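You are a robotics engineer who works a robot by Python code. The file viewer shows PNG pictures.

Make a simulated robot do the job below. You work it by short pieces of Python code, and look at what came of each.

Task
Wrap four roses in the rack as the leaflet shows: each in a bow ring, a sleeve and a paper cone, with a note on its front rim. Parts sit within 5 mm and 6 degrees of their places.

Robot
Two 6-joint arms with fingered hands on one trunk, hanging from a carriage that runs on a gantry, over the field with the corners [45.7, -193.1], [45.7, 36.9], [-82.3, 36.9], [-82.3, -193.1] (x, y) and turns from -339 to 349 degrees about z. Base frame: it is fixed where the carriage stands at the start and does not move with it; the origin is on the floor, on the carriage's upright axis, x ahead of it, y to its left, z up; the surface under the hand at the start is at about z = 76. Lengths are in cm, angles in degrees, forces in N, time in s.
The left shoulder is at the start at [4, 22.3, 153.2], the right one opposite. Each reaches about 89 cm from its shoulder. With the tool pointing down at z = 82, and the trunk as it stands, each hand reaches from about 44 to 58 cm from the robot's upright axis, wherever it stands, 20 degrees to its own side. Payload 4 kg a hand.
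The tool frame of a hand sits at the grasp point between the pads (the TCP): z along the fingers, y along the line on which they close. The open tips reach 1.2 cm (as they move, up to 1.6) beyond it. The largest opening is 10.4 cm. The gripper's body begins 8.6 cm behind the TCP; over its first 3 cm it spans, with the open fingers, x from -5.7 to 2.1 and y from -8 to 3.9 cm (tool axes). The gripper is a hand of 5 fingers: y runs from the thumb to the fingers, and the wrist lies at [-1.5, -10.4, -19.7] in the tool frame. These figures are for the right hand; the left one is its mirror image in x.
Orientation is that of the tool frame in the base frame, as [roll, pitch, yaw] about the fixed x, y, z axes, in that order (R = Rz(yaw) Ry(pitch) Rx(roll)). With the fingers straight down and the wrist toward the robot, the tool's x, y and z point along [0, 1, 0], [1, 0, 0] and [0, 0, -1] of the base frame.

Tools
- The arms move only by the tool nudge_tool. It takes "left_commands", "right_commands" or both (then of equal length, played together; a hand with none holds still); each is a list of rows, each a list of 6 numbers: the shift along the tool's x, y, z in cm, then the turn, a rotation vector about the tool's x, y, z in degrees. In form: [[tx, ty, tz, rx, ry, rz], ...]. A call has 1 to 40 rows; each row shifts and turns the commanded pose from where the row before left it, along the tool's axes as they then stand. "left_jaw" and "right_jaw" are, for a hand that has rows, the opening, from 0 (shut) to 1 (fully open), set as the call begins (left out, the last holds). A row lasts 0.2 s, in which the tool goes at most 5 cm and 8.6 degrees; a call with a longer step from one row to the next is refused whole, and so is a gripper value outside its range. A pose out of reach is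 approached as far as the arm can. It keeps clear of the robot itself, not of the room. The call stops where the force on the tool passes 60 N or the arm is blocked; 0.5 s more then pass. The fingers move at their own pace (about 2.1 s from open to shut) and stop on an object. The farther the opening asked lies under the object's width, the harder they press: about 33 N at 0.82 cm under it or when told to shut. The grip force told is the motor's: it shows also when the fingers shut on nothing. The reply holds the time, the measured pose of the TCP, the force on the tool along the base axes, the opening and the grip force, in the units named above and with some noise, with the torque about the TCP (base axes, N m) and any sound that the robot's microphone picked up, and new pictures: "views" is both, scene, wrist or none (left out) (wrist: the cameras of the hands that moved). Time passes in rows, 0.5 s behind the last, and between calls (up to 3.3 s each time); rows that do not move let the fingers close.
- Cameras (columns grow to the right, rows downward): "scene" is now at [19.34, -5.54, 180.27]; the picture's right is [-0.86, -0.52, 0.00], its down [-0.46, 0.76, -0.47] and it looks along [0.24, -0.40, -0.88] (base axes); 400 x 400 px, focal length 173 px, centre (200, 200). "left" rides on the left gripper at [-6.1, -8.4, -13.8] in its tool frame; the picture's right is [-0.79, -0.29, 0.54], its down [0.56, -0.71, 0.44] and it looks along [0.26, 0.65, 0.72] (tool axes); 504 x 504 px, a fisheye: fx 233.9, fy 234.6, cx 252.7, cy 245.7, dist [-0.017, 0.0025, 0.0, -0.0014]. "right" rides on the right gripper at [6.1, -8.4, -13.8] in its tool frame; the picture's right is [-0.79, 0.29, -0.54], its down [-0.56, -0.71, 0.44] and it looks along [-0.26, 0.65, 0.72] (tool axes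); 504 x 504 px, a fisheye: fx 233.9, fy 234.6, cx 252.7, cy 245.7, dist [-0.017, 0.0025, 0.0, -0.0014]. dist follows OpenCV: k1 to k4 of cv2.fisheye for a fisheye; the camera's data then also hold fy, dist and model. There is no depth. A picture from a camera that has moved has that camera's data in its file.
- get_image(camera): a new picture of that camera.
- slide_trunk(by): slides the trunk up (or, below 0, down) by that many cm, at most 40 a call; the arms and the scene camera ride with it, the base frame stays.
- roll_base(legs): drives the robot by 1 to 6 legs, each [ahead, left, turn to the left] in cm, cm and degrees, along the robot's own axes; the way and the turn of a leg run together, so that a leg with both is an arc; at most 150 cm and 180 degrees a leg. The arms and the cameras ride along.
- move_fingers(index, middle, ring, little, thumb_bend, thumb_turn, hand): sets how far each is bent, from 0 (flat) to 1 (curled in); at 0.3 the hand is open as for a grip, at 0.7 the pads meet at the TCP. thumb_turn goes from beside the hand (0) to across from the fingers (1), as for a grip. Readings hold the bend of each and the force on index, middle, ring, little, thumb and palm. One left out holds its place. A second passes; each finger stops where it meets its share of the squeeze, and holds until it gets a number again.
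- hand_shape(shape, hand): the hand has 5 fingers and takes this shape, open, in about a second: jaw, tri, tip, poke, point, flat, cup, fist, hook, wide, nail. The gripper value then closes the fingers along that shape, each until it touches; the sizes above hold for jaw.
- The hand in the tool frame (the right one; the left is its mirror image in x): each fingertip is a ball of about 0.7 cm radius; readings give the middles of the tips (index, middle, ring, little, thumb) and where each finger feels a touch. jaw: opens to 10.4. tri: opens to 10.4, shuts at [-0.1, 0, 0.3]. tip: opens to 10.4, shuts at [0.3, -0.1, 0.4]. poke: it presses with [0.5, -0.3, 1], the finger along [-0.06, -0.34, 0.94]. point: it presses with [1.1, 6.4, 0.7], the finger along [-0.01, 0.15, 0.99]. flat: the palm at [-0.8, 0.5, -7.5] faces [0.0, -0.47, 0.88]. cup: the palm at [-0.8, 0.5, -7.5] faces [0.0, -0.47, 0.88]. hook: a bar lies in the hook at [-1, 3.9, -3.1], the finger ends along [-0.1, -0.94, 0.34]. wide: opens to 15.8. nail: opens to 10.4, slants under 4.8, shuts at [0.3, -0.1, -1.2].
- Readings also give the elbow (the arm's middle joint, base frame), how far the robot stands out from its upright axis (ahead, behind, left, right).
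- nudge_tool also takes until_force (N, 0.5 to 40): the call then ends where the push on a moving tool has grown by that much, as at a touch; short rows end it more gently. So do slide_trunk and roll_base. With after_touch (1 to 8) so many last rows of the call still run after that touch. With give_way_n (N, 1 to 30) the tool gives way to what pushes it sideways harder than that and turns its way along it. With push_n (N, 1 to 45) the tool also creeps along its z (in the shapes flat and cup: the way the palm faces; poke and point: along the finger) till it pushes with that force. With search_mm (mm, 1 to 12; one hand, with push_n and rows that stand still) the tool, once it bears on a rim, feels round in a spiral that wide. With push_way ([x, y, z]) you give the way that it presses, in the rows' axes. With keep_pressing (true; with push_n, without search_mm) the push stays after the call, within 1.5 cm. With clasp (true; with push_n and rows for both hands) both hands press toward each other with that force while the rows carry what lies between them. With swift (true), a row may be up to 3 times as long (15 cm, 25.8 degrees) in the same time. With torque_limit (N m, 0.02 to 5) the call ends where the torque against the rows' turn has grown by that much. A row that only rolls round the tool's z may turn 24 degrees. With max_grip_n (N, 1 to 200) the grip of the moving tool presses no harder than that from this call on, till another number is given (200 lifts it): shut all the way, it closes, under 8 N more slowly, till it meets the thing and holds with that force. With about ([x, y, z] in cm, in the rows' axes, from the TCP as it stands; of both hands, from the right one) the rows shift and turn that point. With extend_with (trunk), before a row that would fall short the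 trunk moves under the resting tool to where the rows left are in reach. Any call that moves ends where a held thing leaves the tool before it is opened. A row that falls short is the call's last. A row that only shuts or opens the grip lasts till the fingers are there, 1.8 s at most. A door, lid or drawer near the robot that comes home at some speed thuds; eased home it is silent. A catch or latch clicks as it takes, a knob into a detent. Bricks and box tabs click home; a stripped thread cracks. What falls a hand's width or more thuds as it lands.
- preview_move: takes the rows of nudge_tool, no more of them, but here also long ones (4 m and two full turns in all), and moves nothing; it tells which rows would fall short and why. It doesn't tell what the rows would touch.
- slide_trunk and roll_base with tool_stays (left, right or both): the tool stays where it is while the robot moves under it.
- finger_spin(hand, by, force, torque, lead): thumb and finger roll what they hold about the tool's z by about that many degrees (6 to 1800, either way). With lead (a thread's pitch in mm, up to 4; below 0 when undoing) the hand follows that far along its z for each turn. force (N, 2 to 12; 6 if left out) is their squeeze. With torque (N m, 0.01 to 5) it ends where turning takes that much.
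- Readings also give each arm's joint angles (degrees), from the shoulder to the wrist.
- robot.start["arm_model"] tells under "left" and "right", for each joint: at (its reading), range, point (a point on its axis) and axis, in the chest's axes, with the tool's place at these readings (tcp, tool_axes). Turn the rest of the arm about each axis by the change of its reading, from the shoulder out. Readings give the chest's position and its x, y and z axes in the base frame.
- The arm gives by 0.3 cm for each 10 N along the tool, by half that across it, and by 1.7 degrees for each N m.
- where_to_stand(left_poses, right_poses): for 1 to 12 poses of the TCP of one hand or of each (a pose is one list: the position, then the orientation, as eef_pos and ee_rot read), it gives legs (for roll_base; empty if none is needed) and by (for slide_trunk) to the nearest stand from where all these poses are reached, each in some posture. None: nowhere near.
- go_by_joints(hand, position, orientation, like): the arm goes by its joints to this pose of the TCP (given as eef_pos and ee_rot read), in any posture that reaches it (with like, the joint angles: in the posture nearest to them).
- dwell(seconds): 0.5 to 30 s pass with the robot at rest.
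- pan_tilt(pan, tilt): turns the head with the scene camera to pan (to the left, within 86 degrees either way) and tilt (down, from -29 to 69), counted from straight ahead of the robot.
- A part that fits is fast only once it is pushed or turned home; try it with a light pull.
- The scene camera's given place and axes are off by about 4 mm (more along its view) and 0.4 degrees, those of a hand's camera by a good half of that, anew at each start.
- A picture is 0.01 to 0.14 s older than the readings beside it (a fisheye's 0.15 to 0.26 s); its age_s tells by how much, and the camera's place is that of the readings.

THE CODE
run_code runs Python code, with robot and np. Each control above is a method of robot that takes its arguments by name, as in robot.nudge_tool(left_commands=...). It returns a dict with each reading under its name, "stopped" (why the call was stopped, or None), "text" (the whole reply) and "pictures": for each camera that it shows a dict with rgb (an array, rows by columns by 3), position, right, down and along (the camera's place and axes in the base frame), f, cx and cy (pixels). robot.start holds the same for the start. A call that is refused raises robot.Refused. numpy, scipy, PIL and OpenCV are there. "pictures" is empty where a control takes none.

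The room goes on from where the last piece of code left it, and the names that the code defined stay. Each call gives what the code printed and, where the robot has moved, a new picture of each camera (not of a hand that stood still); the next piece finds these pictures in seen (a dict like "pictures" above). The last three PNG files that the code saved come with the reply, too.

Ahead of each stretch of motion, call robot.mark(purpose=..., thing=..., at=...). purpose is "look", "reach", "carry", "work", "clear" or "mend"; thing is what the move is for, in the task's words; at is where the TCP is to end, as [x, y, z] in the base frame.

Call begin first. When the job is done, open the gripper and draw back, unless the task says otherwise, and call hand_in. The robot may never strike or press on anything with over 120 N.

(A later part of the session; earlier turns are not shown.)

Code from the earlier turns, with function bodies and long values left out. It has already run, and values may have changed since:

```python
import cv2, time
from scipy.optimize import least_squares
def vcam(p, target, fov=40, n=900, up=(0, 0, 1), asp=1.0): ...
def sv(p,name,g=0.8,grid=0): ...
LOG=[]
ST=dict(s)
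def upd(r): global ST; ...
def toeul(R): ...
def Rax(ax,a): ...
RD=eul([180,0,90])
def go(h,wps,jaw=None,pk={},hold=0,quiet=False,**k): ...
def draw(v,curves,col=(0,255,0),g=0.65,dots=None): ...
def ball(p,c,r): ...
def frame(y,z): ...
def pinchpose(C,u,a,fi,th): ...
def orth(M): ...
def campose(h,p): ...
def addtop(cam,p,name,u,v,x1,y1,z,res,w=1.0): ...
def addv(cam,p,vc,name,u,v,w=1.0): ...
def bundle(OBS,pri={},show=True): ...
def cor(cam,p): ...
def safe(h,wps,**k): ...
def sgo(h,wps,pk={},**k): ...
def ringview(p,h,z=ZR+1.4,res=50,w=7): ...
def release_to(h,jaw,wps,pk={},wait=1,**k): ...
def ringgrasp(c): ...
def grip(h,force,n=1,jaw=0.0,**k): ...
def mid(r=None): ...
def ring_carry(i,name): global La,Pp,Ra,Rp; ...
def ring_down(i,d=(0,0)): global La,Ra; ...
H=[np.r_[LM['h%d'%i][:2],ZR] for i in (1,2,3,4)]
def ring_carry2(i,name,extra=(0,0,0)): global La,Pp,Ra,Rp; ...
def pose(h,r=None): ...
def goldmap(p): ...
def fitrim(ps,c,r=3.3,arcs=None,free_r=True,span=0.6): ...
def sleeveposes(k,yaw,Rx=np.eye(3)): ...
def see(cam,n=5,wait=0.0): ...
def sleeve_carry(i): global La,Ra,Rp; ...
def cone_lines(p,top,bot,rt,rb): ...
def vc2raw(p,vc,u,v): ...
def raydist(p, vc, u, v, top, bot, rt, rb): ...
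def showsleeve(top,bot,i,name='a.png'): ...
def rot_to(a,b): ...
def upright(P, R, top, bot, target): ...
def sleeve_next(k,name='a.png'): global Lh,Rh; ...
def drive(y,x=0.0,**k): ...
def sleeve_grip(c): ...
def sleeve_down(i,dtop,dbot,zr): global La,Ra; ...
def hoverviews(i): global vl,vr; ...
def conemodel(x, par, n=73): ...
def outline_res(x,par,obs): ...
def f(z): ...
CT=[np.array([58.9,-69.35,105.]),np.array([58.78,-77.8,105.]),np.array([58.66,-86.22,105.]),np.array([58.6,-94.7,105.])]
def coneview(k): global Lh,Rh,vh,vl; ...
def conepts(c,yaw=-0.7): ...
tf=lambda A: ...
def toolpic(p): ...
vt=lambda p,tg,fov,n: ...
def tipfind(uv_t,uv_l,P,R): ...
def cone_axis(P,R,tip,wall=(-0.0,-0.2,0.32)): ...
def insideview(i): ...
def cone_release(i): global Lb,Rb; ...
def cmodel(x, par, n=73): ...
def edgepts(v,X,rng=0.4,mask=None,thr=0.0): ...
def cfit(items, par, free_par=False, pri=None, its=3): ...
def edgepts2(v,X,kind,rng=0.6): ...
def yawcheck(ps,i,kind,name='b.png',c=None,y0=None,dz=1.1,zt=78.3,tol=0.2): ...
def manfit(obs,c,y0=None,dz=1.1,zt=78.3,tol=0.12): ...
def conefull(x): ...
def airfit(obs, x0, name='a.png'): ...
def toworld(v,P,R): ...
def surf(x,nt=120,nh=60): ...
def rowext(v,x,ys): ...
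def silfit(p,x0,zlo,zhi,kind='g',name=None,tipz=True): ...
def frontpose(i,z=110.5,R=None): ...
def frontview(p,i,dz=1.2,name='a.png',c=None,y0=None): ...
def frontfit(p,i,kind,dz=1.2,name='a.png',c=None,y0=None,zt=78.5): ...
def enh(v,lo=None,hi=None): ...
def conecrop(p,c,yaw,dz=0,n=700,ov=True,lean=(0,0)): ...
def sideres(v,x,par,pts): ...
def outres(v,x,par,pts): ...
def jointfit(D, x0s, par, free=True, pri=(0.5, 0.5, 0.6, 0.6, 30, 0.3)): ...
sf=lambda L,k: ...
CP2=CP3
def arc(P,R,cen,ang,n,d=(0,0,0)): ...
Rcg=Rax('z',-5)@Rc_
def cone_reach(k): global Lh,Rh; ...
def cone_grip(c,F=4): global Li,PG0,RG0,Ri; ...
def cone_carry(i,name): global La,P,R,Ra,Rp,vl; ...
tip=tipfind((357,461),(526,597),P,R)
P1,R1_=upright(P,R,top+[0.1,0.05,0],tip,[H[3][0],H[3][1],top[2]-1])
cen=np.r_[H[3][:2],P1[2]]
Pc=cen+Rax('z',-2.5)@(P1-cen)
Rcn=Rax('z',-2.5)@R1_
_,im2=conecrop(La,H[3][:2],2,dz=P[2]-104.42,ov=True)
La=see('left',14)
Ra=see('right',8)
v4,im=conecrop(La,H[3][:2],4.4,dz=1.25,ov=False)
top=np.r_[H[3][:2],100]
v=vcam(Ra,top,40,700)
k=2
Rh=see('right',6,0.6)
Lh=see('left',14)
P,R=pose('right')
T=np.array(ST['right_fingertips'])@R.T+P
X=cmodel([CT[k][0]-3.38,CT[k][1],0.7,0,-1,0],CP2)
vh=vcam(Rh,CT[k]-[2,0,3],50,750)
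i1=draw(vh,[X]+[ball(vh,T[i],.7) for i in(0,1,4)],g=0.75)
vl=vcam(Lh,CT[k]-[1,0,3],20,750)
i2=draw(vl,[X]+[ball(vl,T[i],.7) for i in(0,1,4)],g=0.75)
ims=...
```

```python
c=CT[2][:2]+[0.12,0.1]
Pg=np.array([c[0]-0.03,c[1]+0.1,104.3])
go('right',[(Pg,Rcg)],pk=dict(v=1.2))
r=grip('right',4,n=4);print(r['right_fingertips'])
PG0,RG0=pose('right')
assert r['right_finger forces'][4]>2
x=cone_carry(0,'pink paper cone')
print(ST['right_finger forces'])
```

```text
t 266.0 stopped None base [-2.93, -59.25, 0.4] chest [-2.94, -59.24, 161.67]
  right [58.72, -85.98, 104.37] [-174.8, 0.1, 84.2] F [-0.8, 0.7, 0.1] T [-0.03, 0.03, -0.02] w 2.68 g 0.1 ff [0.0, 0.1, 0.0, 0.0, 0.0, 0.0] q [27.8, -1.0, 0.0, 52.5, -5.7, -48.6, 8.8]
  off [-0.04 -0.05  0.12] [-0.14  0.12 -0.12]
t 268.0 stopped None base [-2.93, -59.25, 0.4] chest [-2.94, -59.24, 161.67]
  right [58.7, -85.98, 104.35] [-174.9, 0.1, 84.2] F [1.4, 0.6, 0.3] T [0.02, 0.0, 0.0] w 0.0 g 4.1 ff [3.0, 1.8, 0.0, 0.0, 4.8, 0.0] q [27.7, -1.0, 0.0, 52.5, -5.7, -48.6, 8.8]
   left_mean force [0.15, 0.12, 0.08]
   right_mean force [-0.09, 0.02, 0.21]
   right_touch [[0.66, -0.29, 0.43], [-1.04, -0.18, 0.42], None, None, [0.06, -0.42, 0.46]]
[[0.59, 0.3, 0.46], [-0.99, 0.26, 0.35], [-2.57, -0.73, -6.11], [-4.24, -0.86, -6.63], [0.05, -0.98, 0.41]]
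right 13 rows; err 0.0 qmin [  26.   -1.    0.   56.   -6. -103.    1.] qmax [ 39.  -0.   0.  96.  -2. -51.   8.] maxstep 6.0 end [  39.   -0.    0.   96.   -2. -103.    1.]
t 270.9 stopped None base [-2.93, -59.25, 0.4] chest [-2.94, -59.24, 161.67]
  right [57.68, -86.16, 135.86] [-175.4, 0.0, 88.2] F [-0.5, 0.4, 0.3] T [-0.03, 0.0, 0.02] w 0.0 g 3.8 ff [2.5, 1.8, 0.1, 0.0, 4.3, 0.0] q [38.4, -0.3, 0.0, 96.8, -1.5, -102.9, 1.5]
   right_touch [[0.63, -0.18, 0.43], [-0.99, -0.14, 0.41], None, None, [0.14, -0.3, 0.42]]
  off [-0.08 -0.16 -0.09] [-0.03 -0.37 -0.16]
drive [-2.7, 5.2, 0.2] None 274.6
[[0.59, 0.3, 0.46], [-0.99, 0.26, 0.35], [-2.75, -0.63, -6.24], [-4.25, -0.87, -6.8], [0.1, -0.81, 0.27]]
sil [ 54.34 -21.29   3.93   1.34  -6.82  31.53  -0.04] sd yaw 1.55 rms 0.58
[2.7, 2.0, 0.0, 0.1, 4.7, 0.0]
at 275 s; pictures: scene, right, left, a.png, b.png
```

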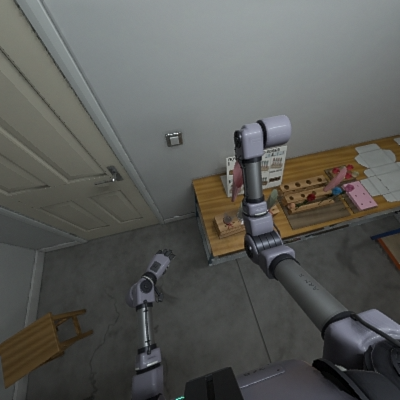

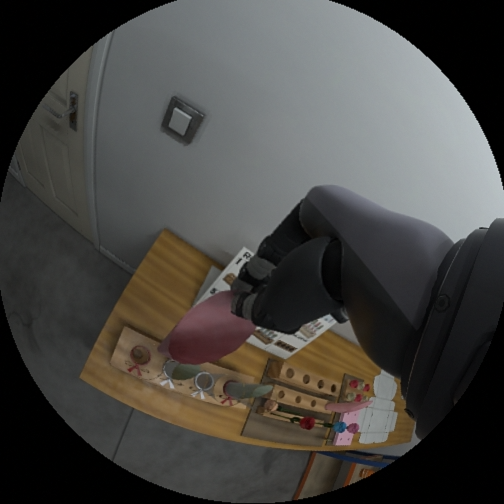

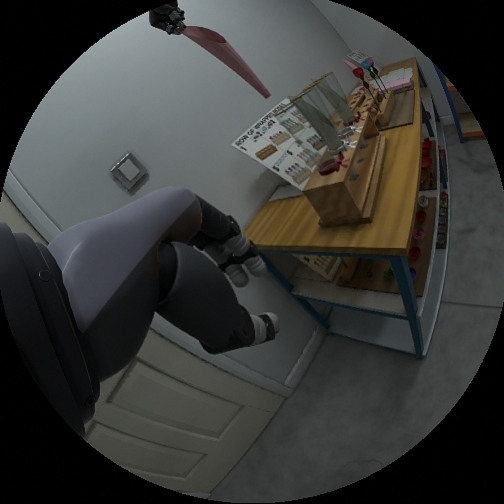

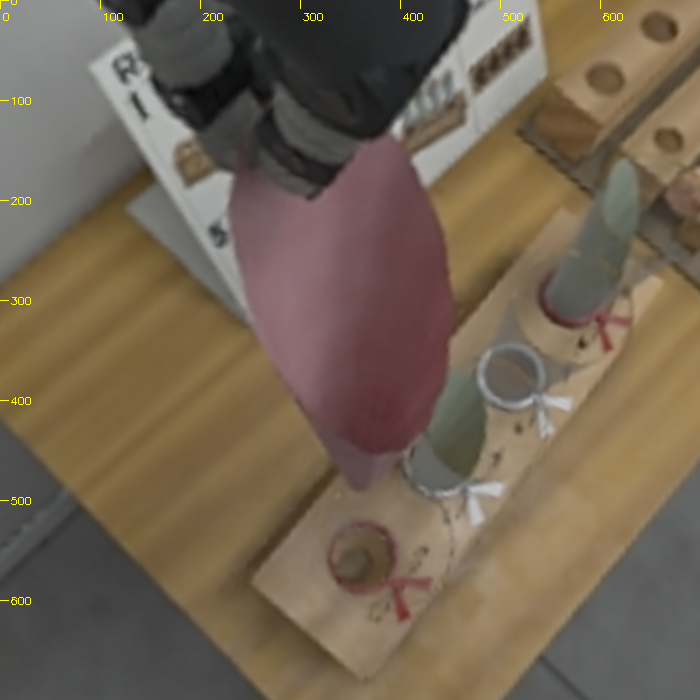

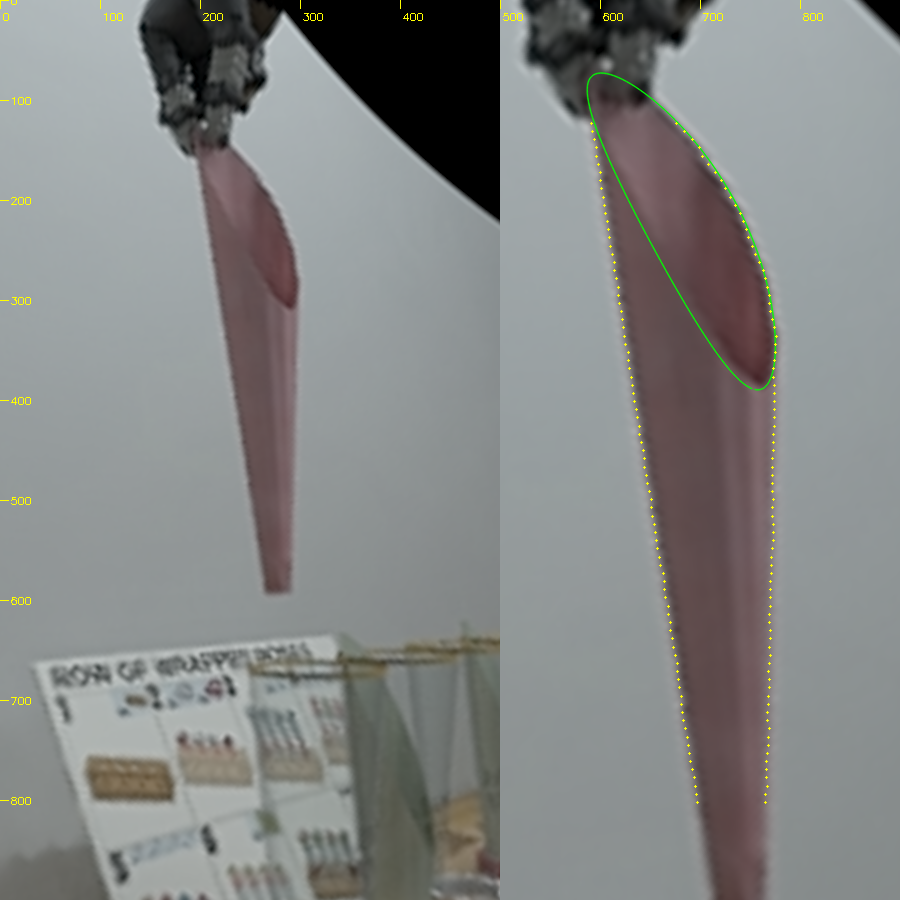

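```python
P,R=pose('right');print(P,toeul(R))
tip=tipfind((358,478),(528,592),P,R); top,W=cone_axis(P,R,tip,(-0.2,-0.3,0.32)); print(top,W)
cen=np.array([54.3,-21.3,130]);d=np.linalg.norm(cen-La['position']);v=vcam(La,cen,np.degrees(2*np.arctan(9/d)),700)
w=enh(v)
ims=[draw(w,[],g=1)[:,175:525]]+[draw(w,[cmodel([x[0],x[1],x[2],x[3],yw,x[5]],CP2)],g=1)[:,175:525] for yw in (-7,-2,3)]
sv(np.hstack(ims),'a.png',1,50);vP=v
```

```text
[ 57.6  -21.46 135.89] [-175.31   -0.02   88.77]
tip [ 52.85 -21.84 108.79] on right ray [ 52.81 -21.87 108.8 ] miss 0.05419446907252818 tool [-0.52 -2.55 27.39]
[ 53.97 -21.58 135.74] [ 57.27 -21.65 135.6 ]
at 275 s; pictures: a.png
```

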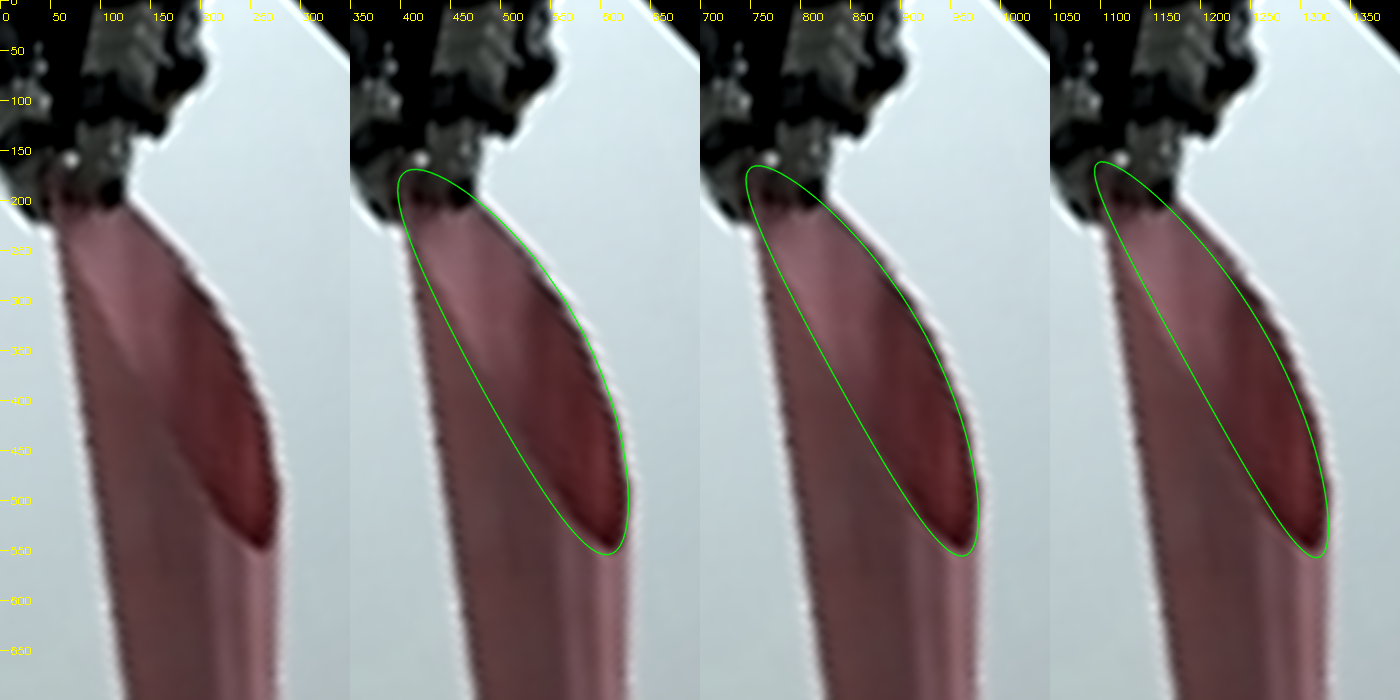

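```python
robot.mark(purpose='carry',thing='pink paper cone',at=[53.1,-20.5,106.5])
P1,R1_=upright(P,R,top,tip,[H[0][0],H[0][1],top[2]-1])
cen=np.r_[H[0][:2],P1[2]]
Pc=cen+Rax('z',3)@(P1-cen);Rcn=Rax('z',3)@R1_
print(Pc,toeul(Rcn))
sgo('right',[(Pc,Rcn,1.5),([Pc[0],Pc[1],111.0],Rcn)],pk=dict(v=2.0))
Ra=see('right',6,0.7);La=see('left',12);insideview(0)
P,R=pose('right');print(P,toeul(R),ST['right_finger forces'],ST['right_fingertips'])
dz=P[2]-104.3
v1,im=conecrop(La,H[0][:2],2,dz=dz,ov=False)
sv(np.hstack([im]+[conecrop(La,H[0][:2],yw,dz=dz)[1] for yw in(-1,4,9)]),'b.png',1,50)
```

```text
[ 53.18 -20.55 135.05] [-177.77   -0.68   91.79]
right 16 rows; err 0.0 qmin [  14.   -1.    0.   85.   -1. -104.   -1.] qmax [ 37.  -0.   0. 109.   1. -65.   1.] maxstep 4.5 end [ 14.  -0.   0.  85.   1. -65.  -1.]
t 278.1 stopped None base [-2.7, 5.24, 0.2] chest [-3.0, 5.4, 161.7]
  right [53.19, -20.52, 111.16] [-177.4, -0.7, 91.9] F [0.5, 0.1, -0.1] T [0.01, 0.04, 0.0] w 0.0 g 4.3 ff [2.7, 2.1, 0.0, 0.1, 4.7, 0.1] q [14.4, -0.4, 0.0, 85.5, 1.0, -65.4, -1.4]
   right_touch [[0.66, -0.1, 0.32], [-1.01, -0.17, 0.43], None, None, [-0.01, -0.29, 0.29]]
  off [-0.01  0.01  0.15] [-0.05  0.32  0.05]
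[ 53.17 -20.55 111.15] [-177.46   -0.64   91.83] [2.7, 2.1, 0.0, 0.1, 4.7, 0.1] [[0.58, 0.35, 0.39], [-0.99, 0.26, 0.35], [-2.75, -0.63, -6.24], [-4.25, -0.87, -6.8], [0.1, -0.81, 0.27]]
at 278 s; pictures: scene, right, a.png, b.png
```

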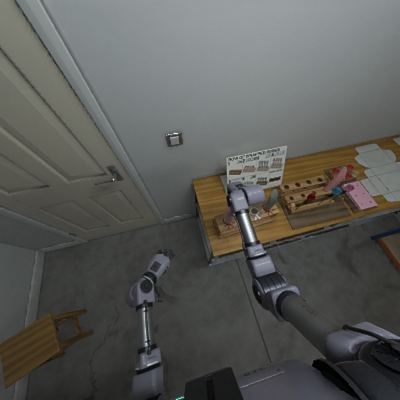

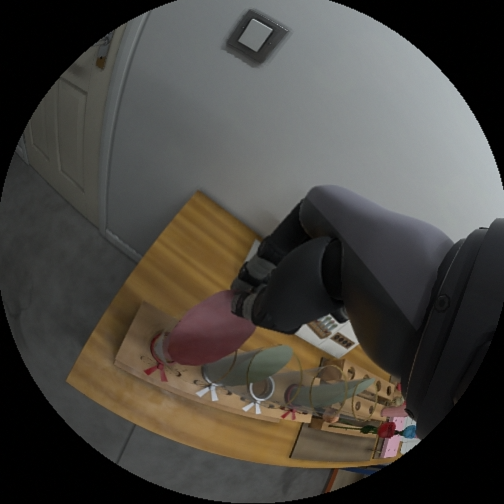

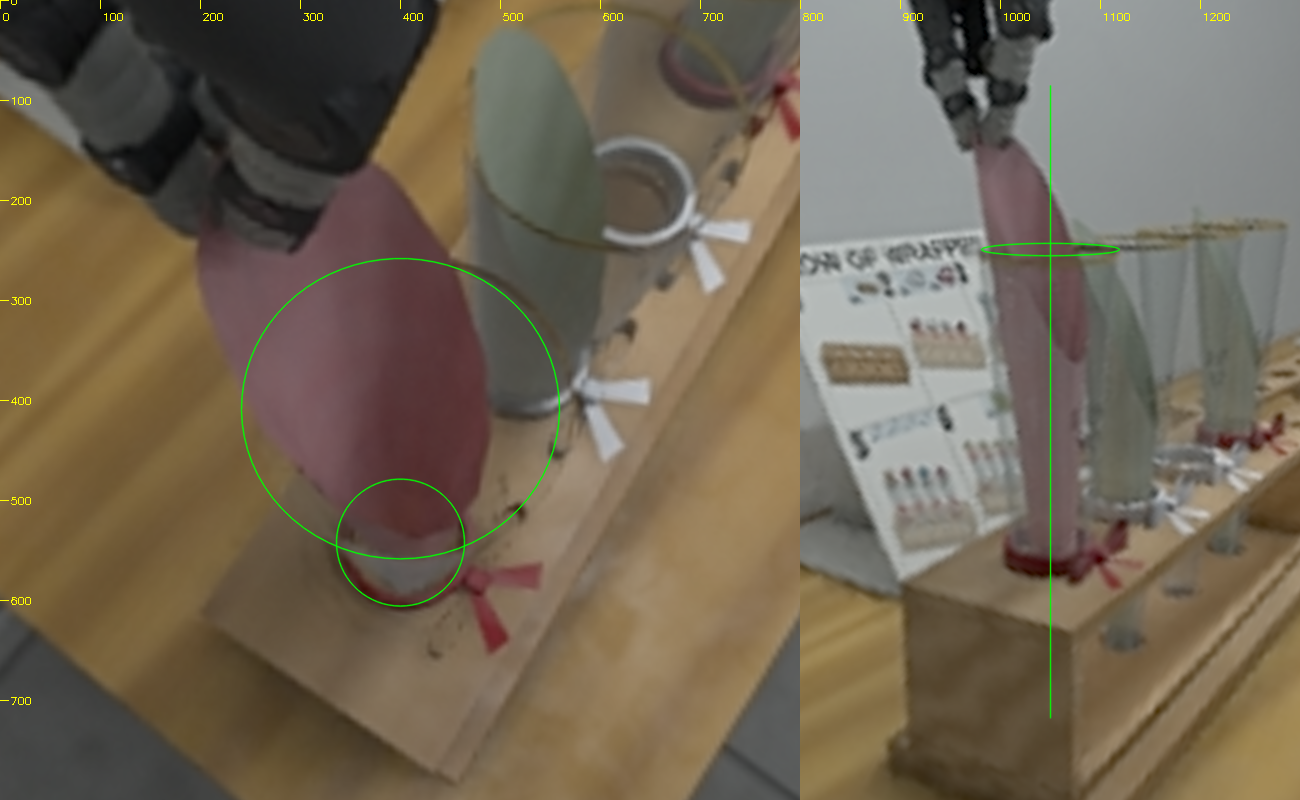

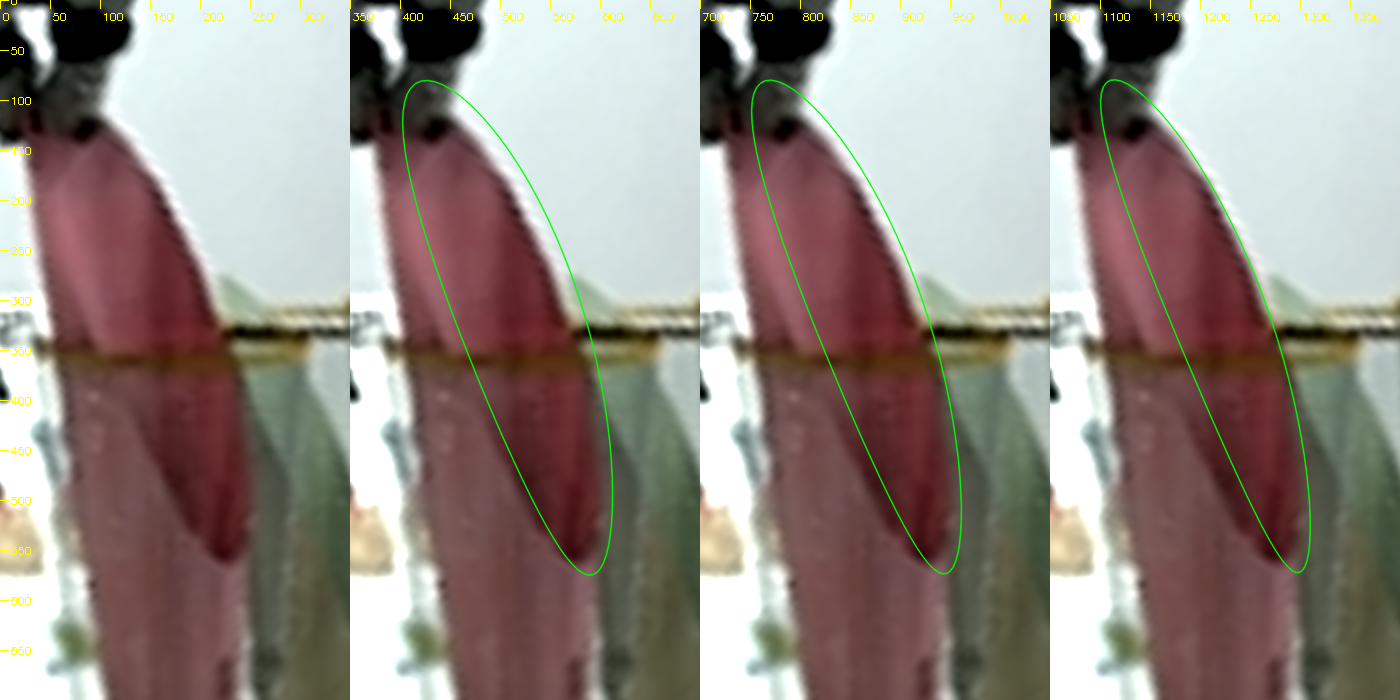

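```python
vR=vcam(Ra,np.r_[H[0][:2],105.25],45,800)
oR=[(197,255),(205,300),(225,355),(255,420),(300,480),(350,525),(415,540),(460,520),(482,480),(490,425),(482,355),(462,280),(425,205),(380,163)]
oL=sf([(110,125),(150,175),(180,230),(205,290),(228,365),(243,440),(55,235),(80,295),(103,350),(128,405),(155,460),(190,525),(225,563)],0)
sL=sf([(27,150),(38,230),(50,320),(65,420),(78,520),(92,620),(248,530),(243,620),(240,690)],0)
x0=[H[0][0]+0.3,H[0][1]+0.2,0.5,0.5,4,dz]
xs,p_,im=jointfit([(0,v1,oL,sL)],[x0],CP2,False,pri=(0.5,0.5,1.5,1.5,30,0.3))
def fit2(D,x0,pri=(0.6,0.6,1.5,1.5,30,0.4),so=0.12):
    x0=np.array(x0,float)
    def sh(v,o): w=dict(v);w['cx']=v['cx']+o[0];w['cy']=v['cy']+o[1];return w
    def f(z):
        x=z[:6];out=[]
        for j,(v,o_,s_) in enumerate(D):
            o=z[6+2*j:8+2*j];w=sh(v,o);sc_=v['f']/np.linalg.norm(np.r_[x[:2],99+x[5]]-v['position'])
            out+=list(np.array(outres(w,x,CP2,o_))/0.08)+(list(np.array(sideres(w,x,CP2,s_))/0.08) if len(s_) else [])+list(o/sc_/so)
        return np.r_[out,(x-x0)/pri]
    o=least_squares(f,np.r_[x0,np.zeros(2*len(D))],loss='soft_l1',x_scale='jac');sd=np.sqrt(np.diag(np.linalg.pinv(o.jac.T@o.jac)))
    x=o.x[:6];print('fit',x,'sd',sd[:6],'rms',np.sqrt(np.mean(o.fun**2)).round(2),'offs',o.x[6:]);ims=[]
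    for j,(v,o_,s_) in enumerate(D):
        im=draw(enh(sh(v,o.x[6+2*j:8+2*j])),[cmodel(x,CP2)],g=1)
        for a in list(o_)+list(s_): cv2.circle(im,(int(a[0]),int(a[1])),2,(255,255,0),-1)
        ims.append(im[:700,150:600])
    return x,np.hstack(ims)
x,im2=fit2([(v1,oL,sL),(vR,oR,[])],x0)
sv(np.hstack([im,im2]),'a.png',1,100)
print('top axis',x[:2]+np.radians(x[2:4])*6,'H',H[0])
```

```text
[ 50.07 -20.72   1.52   1.6    1.84   6.92] sd yaw 1.2
par [ 2.71  0.09 98.66  6.27  0.03] rms 0.3
fit [ 49.71 -20.84   2.51  -0.01   0.14   7.07] sd [0.15 0.12 0.67 0.83 0.81 0.12] rms 0.93 offs [-14.87   1.88   0.83   0.32]
top axis [ 49.97 -20.84] H [ 49.57 -20.87  87.98]
at 278 s; pictures: a.png
```

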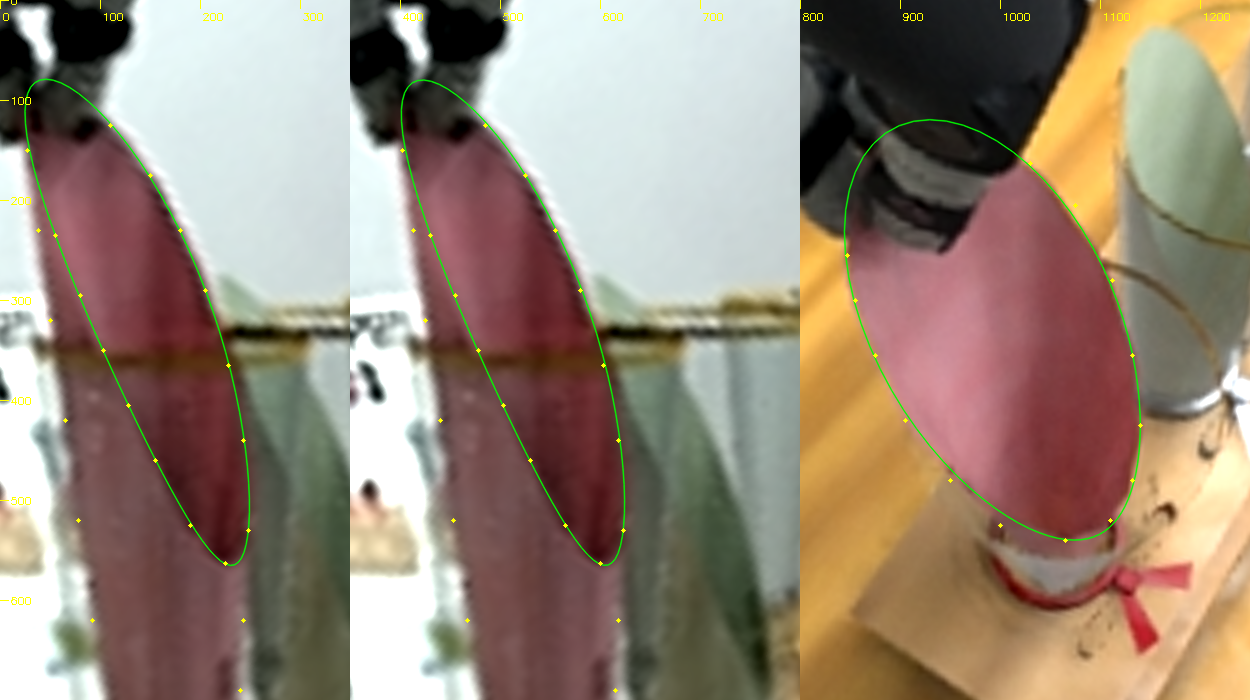

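```python
P,R=pose('right')
topc=np.array([50.1,-20.72,P[2]])
M=Rax('z',2.5)@Rax('y',-2.0)@Rax('x',0.4)
P2=np.array([49.6,-20.9,106.5])+M@(P-topc);P2[2]=106.5;R2=M@R
print(P2,toeul(R2))
sgo('right',[([P2[0],P2[1],109.5],R2,1.0),(P2,R2)],pk=dict(v=1.0))
Ra=see('right',6,0.7);La=see('left',12);insideview(0)
P,R=pose('right');print(P,toeul(R),ST['right_finger forces'],ST['right_fingertips'])
dz=P[2]-104.3
v1,im=conecrop(La,H[0][:2],2,dz=dz,ov=False)
sv(np.hstack([im]+[conecrop(La,H[0][:2],yw,dz=dz)[1] for yw in(-1,4,9)]),'b.png',1,50)
```

```text
[ 52.65 -20.59 106.5 ] [-179.47   -0.98   94.37]
right 7 rows; err 0.0 qmin [ 12.  -0.   0.  79.   2. -65.  -5.] qmax [ 14.   0.   0.  85.   4. -56.  -2.] maxstep 2.1 end [ 12.   0.   0.  79.   4. -56.  -5.]
t 279.8 stopped None base [-2.7, 5.24, 0.2] chest [-3.0, 5.41, 161.7]
  right [52.84, -20.48, 106.43] [-179.8, -1.0, 94.5] F [-0.7, -0.2, 1.1] T [0.0, 0.04, 0.0] w 0.0 g 3.9 ff [2.7, 2.0, 0.0, 0.0, 4.8, 0.0] q [12.4, 0.4, 0.0, 79.3, 4.4, -55.1, -4.9]
   right_touch [[0.6, -0.08, 0.36], [-1.03, -0.18, 0.39], None, None, [0.08, -0.28, 0.39]]
  off [ 0.12  0.07 -0.13] [ 0.02 -0.26  0.01]
[ 52.77 -20.52 106.37] [-179.73   -0.98   94.38] [2.7, 2.0, 0.0, 0.0, 4.8, 0.0] [[0.58, 0.35, 0.39], [-0.99, 0.26, 0.35], [-2.75, -0.63, -6.24], [-4.25, -0.87, -6.8], [0.1, -0.81, 0.27]]
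at 280 s; pictures: scene, right, a.png, b.png
```

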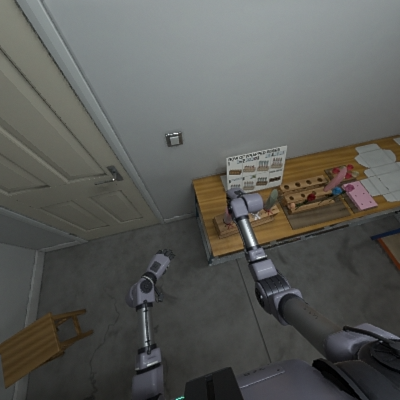

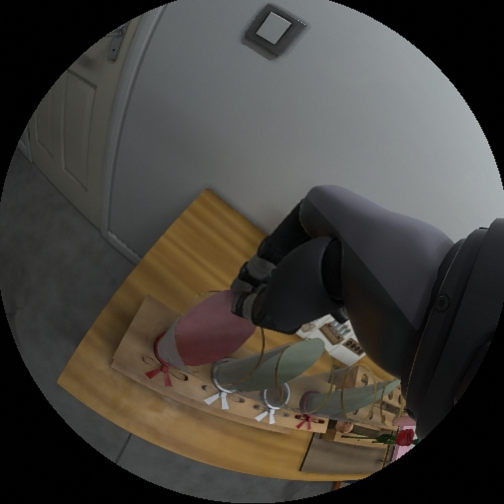

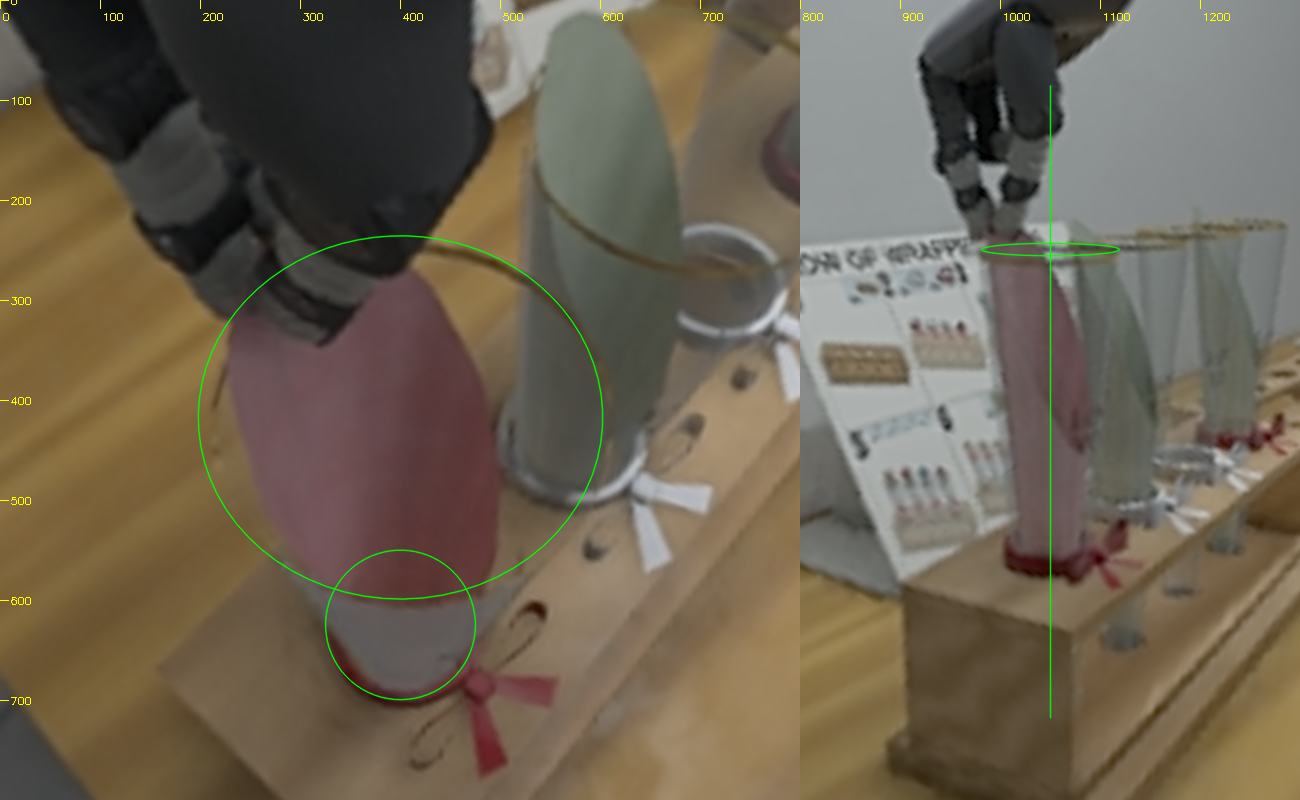

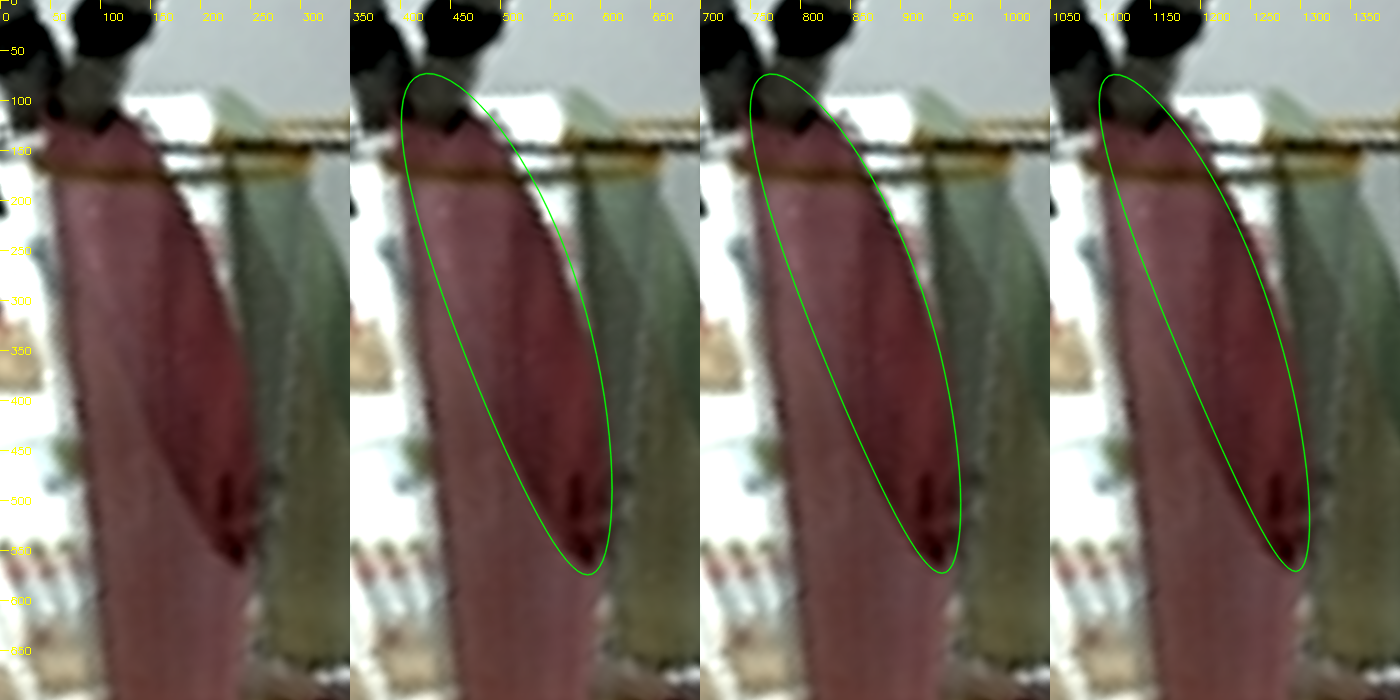

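```python
P,R=pose('right')
robot.mark(purpose='clear',thing='pink paper cone',at=(P+[0.5,0,2.5]).round(1).tolist())
print(ST['right_bend'])
r=upd(robot.move_fingers(thumb_bend=0.58,hand='right'));print(r['right_fingertips'],r['right_finger forces'],r['right_bend'])
Rb=see('right',6,0.3);Lb=see('left',12)
v1,im=conecrop(Lb,H[0][:2],2,dz=1.25,ov=False)
sv(np.hstack([im]+[conecrop(Lb,H[0][:2],yw,dz=1.25)[1] for yw in(-1,4,9)]),'b.png',1,50)
```

```text
[0.69, 0.71, 1.0, 1.0, 0.69, 1.0]
[[0.44, -0.15, 0.3], [-0.99, 0.26, 0.35], [-2.75, -0.63, -6.24], [-4.25, -0.87, -6.8], [-0.17, -1.94, 0.37]] [0.0, 0.0, 0.0, 0.0, 0.1, 0.1] [0.71, 0.71, 1.0, 1.0, 0.63, 1.0]
at 281 s; pictures: scene, right, b.png
```

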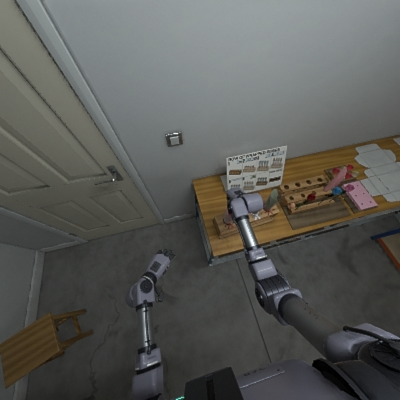

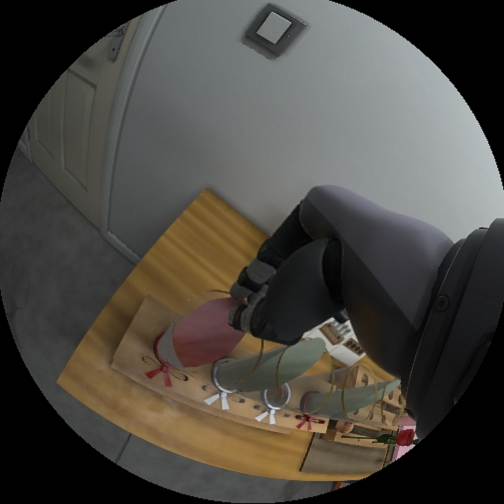

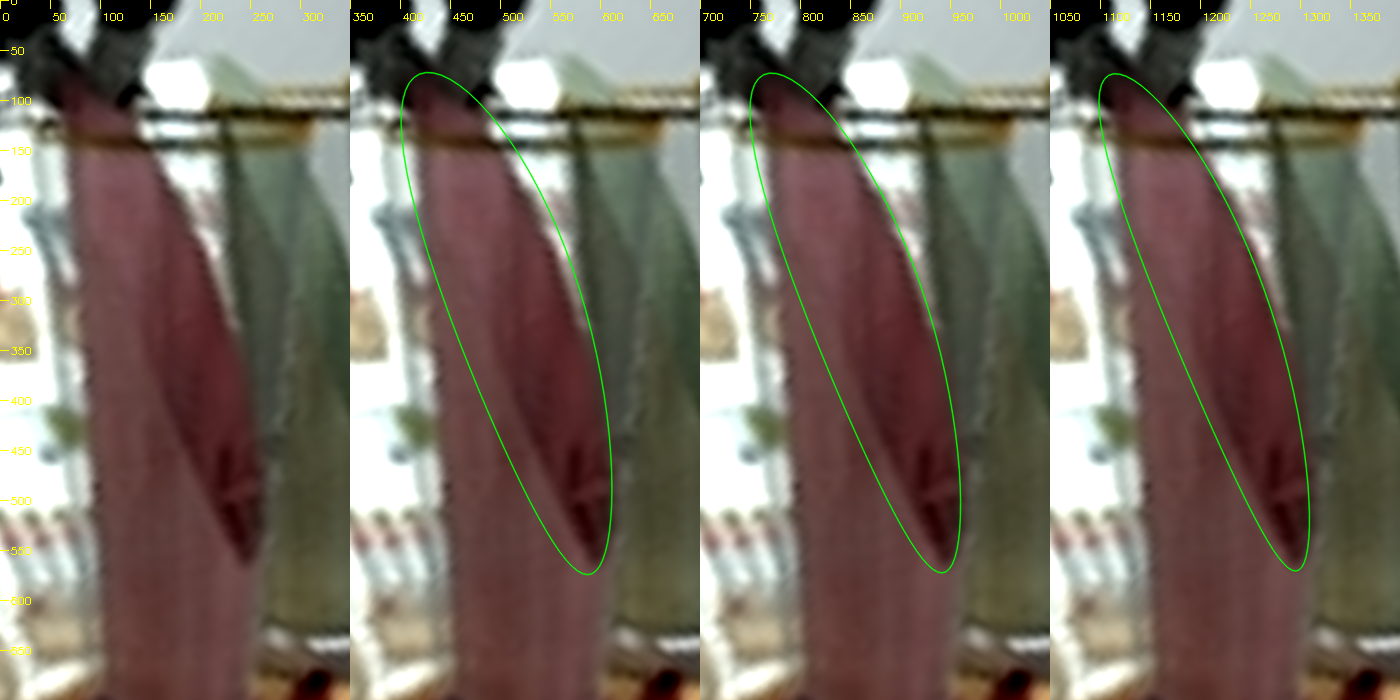

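```python
P,R=pose('right')
robot.mark(purpose='mend',thing='pink paper cone',at=P.round(1).tolist())
r=upd(robot.move_fingers(index=0.69,middle=0.71,hand='right'));print(r['right_fingertips'],r['right_finger forces'],r['right_bend']);print(r['text'][-900:])
Rb=see('right',6,0.5);Lb=see('left',14)
v1,im=conecrop(Lb,H[0][:2],2,dz=1.25,ov=False)
sv(np.hstack([im]+[conecrop(Lb,H[0][:2],yw,dz=1.25)[1] for yw in(4,9,14)]),'b.png',1,50)
vR=vcam(Rb,np.r_[H[0][:2],102],50,800);sv(enh(vR),'a.png',1,100)
```

```text
[[0.56, 0.41, 0.36], [-1.09, 0.56, 0.38], [-2.75, -0.63, -6.24], [-4.25, -0.87, -6.8], [-0.2, -2.63, 0.32]] [0.1, 0.1, 0.1, 0.0, 0.0, 0.0] [0.69, 0.7, 1.0, 1.0, 0.57, 1.0]
es: [-18.0, -6.5, 0.0, 97.3, 46.6, -45.0, -70.0]
left_elbow: [-6.53, 23.62, 128.09]
right_eef_pos: [52.84, -20.48, 106.46]
right_ee_rot: [-179.8, -1.0, 94.5]
right_ft_force: [0.5, -1.0, 0.3]
right_mean force: [0.03, 0.11, 0.2]
right_ft_torque: [0.01, -0.01, 0.01]
right_width: 1.61
right_grip_force: 0.1
right_shape: fingers
right_bend: [0.69, 0.7, 1.0, 1.0, 0.57, 1.0]
right_finger forces: [0.1, 0.1, 0.1, 0.0, 0.0, 0.0]
right_fingertips: [[0.56, 0.41, 0.36], [-1.09, 0.56, 0.38], [-2.75, -0.63, -6.24], [-4.25, -0.87, -6.8], [-0.2, -2.63, 0.32]]
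right_joint angles: [12.3, 0.4, 0.0, 79.4, 4.4, -55.1, -4.9]
right_elbow: [11.59, -17.18, 128.47]
trunk travel left (down, up): [-79.0, 1.0]
robot x, y, heading: [-2.7, 5.24, 0.2]
stands out: [60.3, 9.5, 28.4, 32.6]
chest position: [-3.0, 5.41, 161.7]
chest axes: [[1.0, 0.0066, 0.0], [-0.0066, 1.0, 0.0], [0.0, 0.0, 1.0]]
head pan, tilt: [-14.9, 64.1]
at 283 s; pictures: scene, right, b.png, a.png
```

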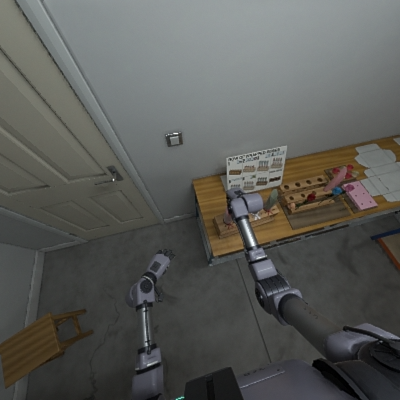

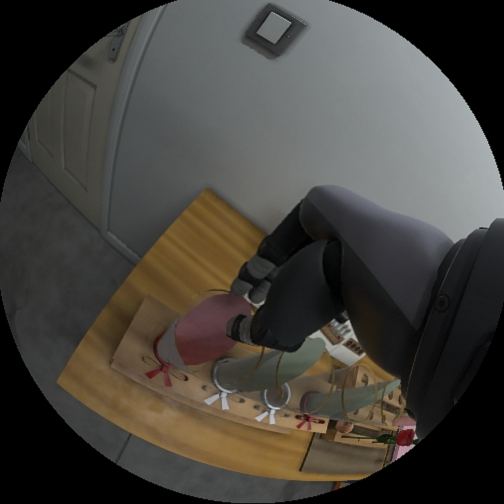

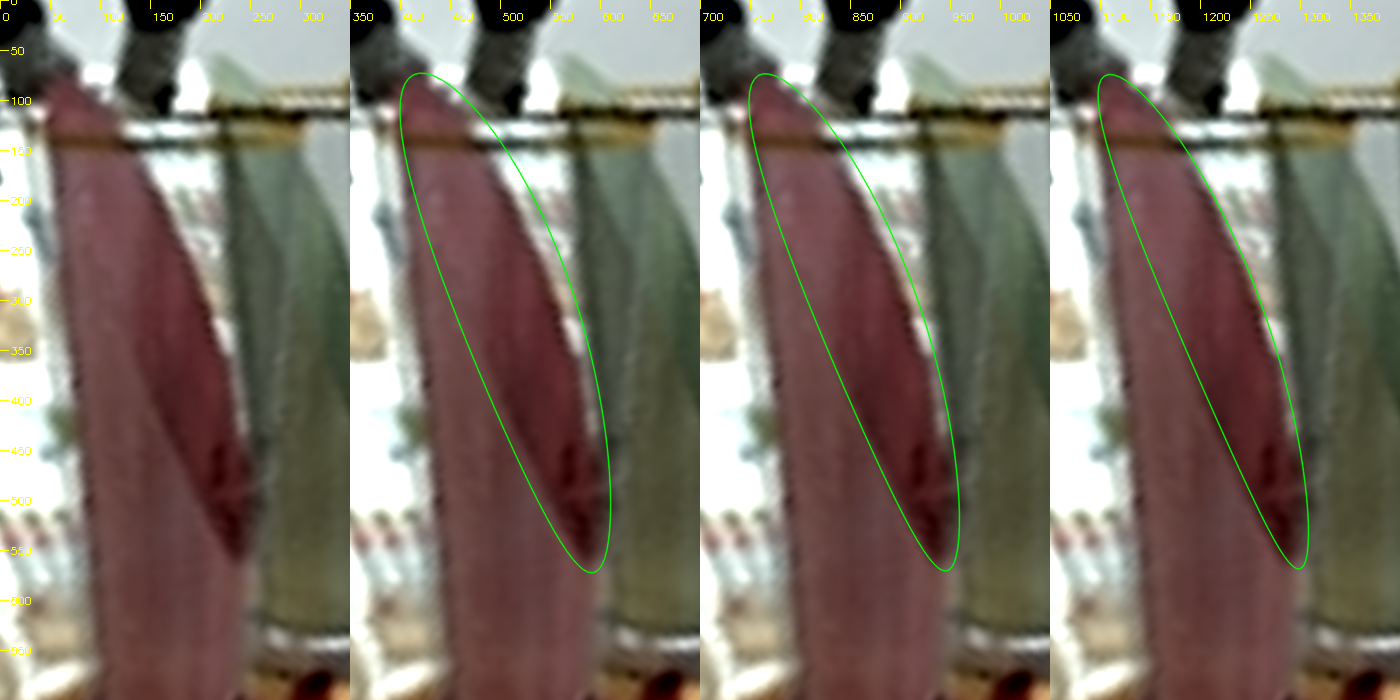

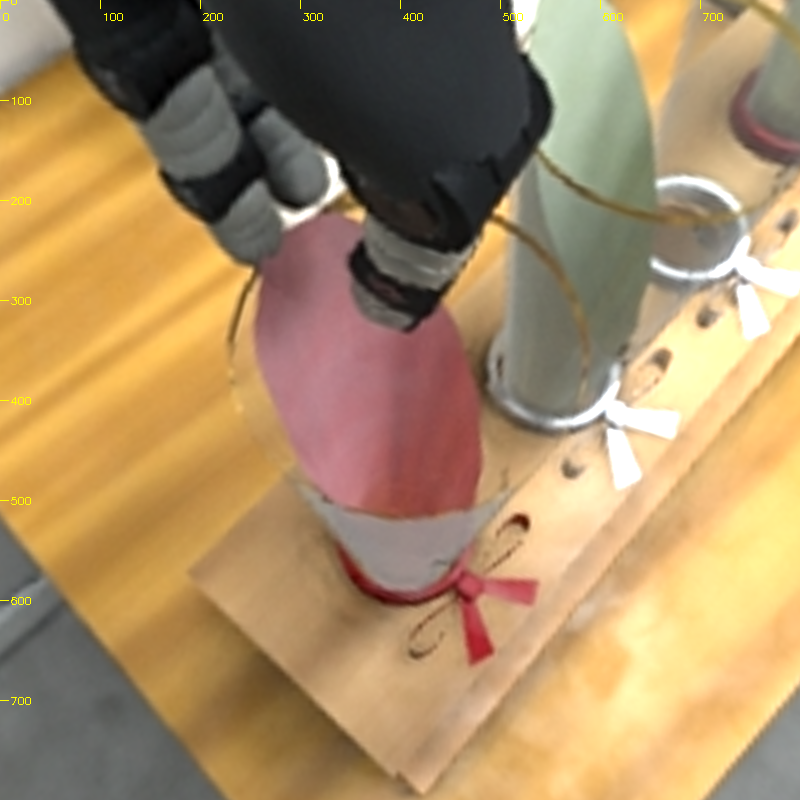

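```python
def apexpose(C,psi,z=106.32,out=0.0):
    # tool pose whose two fixed fingers lie behind the tongue's tip of a cone at C turned by psi
    Rr=Rax('z',psi-5)@RD;A=np.r_[C,0]+(3.33+out)*np.array([np.cos(np.radians(psi)),np.sin(np.radians(psi)),0])
    Pp=A-Rr@np.array([-0.27,0.15,0]);Pp[2]=z;return Pp,Rr
C1=np.array([49.5,-20.8])
Pa,Ra_=apexpose(C1,13,106.45,0.35);Pb,Rb_=apexpose(C1,15.5,106.3,0.08);print(Pa,Pb,toeul(Rb_))
robot.mark(purpose='mend',thing='pink paper cone',at=Pb.round(1).tolist())
sgo('right',[(Pa,Ra_,0.2),(Pb,Rb_)],pk=dict(v=0.5))
r=upd(robot.move_fingers(thumb_bend=0.74,hand='right'));print(r['right_fingertips'],r['right_finger forces'],r['right_bend'])
for _ in range(3):
    if r['right_finger forces'][4]>1.5: break
    r=upd(robot.dwell(seconds=0.5));print(r['right_fingertips'],r['right_finger forces'],r['right_bend'])
print(r.get('right_touch'))
Rb=see('right',6,0.3);Lb=see('left',14)
v1,im=conecrop(Lb,H[0][:2],2,dz=1.25,ov=False)
sv(np.hstack([im]+[conecrop(Lb,H[0][:2],yw,dz=1.25)[1] for yw in(4,9,14)]),'b.png',1,50)
vR=vcam(Rb,np.r_[H[0][:2],102],50,800);sv(enh(vR),'a.png',1,100)
```

```text
[ 52.9  -19.73 106.45] [ 52.59 -19.65 106.3 ] [180.    0.  100.5]
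right 4 rows; err 0.0 qmin [ 13.  -0.   0.  79.   5. -56. -12.] qmax [ 13.   0.   0.  80.   8. -55.  -6.] maxstep 2.5 end [ 13.   0.   0.  80.   8. -56. -12.]
t 283.7 stopped None base [-2.7, 5.24, 0.2] chest [-3.01, 5.41, 161.7]
  right [52.56, -19.51, 106.41] [180.0, -0.1, 100.5] F [0.7, -0.4, -0.2] T [0.0, -0.02, 0.01] w 1.83 g 0.1 ff [0.1, 0.0, 0.1, 0.0, 0.0, 0.0] q [12.3, 0.4, 0.0, 79.9, 7.9, -56.0, -12.4]
  off [-0.08  0.06  0.05] [0.08 0.08 0.03]
[[0.56, 1.02, 0.57], [-1.09, 0.56, 0.38], [-2.75, -0.63, -6.24], [-4.25, -0.87, -6.8], [-0.08, -1.45, 0.3]] [0.0, 0.0, 0.0, 0.1, 0.1, 0.1] [0.66, 0.7, 1.0, 1.0, 0.66, 1.0]
[[0.54, 1.09, 0.53], [-1.09, 0.56, 0.38], [-2.75, -0.63, -6.24], [-4.25, -0.87, -6.8], [-0.04, -1.0, 0.2]] [0.1, 0.1, 0.1, 0.1, 0.0, 0.0] [0.65, 0.7, 1.0, 1.0, 0.67, 1.0]
[[0.54, 1.09, 0.53], [-0.98, 0.89, 0.5], [-2.75, -0.63, -6.24], [-4.25, -0.87, -6.8], [0.04, -0.36, 0.17]] [0.2, 0.8, 0.0, 0.0, 1.2, 0.0] [0.65, 0.68, 1.0, 1.0, 0.72, 1.0]
[[0.57, 1.17, 0.57], [-1.0, 0.98, 0.53], [-2.75, -0.63, -6.24], [-4.25, -0.87, -6.8], [0.21, -0.03, 0.02]] [0.1, 2.4, 0.1, 0.0, 3.1, 0.0] [0.64, 0.67, 1.0, 1.0, 0.73, 1.0]
[None, [-0.91, 0.41, 0.42], None, None, [0.11, 0.36, 0.42]]
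at 287 s; pictures: scene, right, b.png, a.png
```

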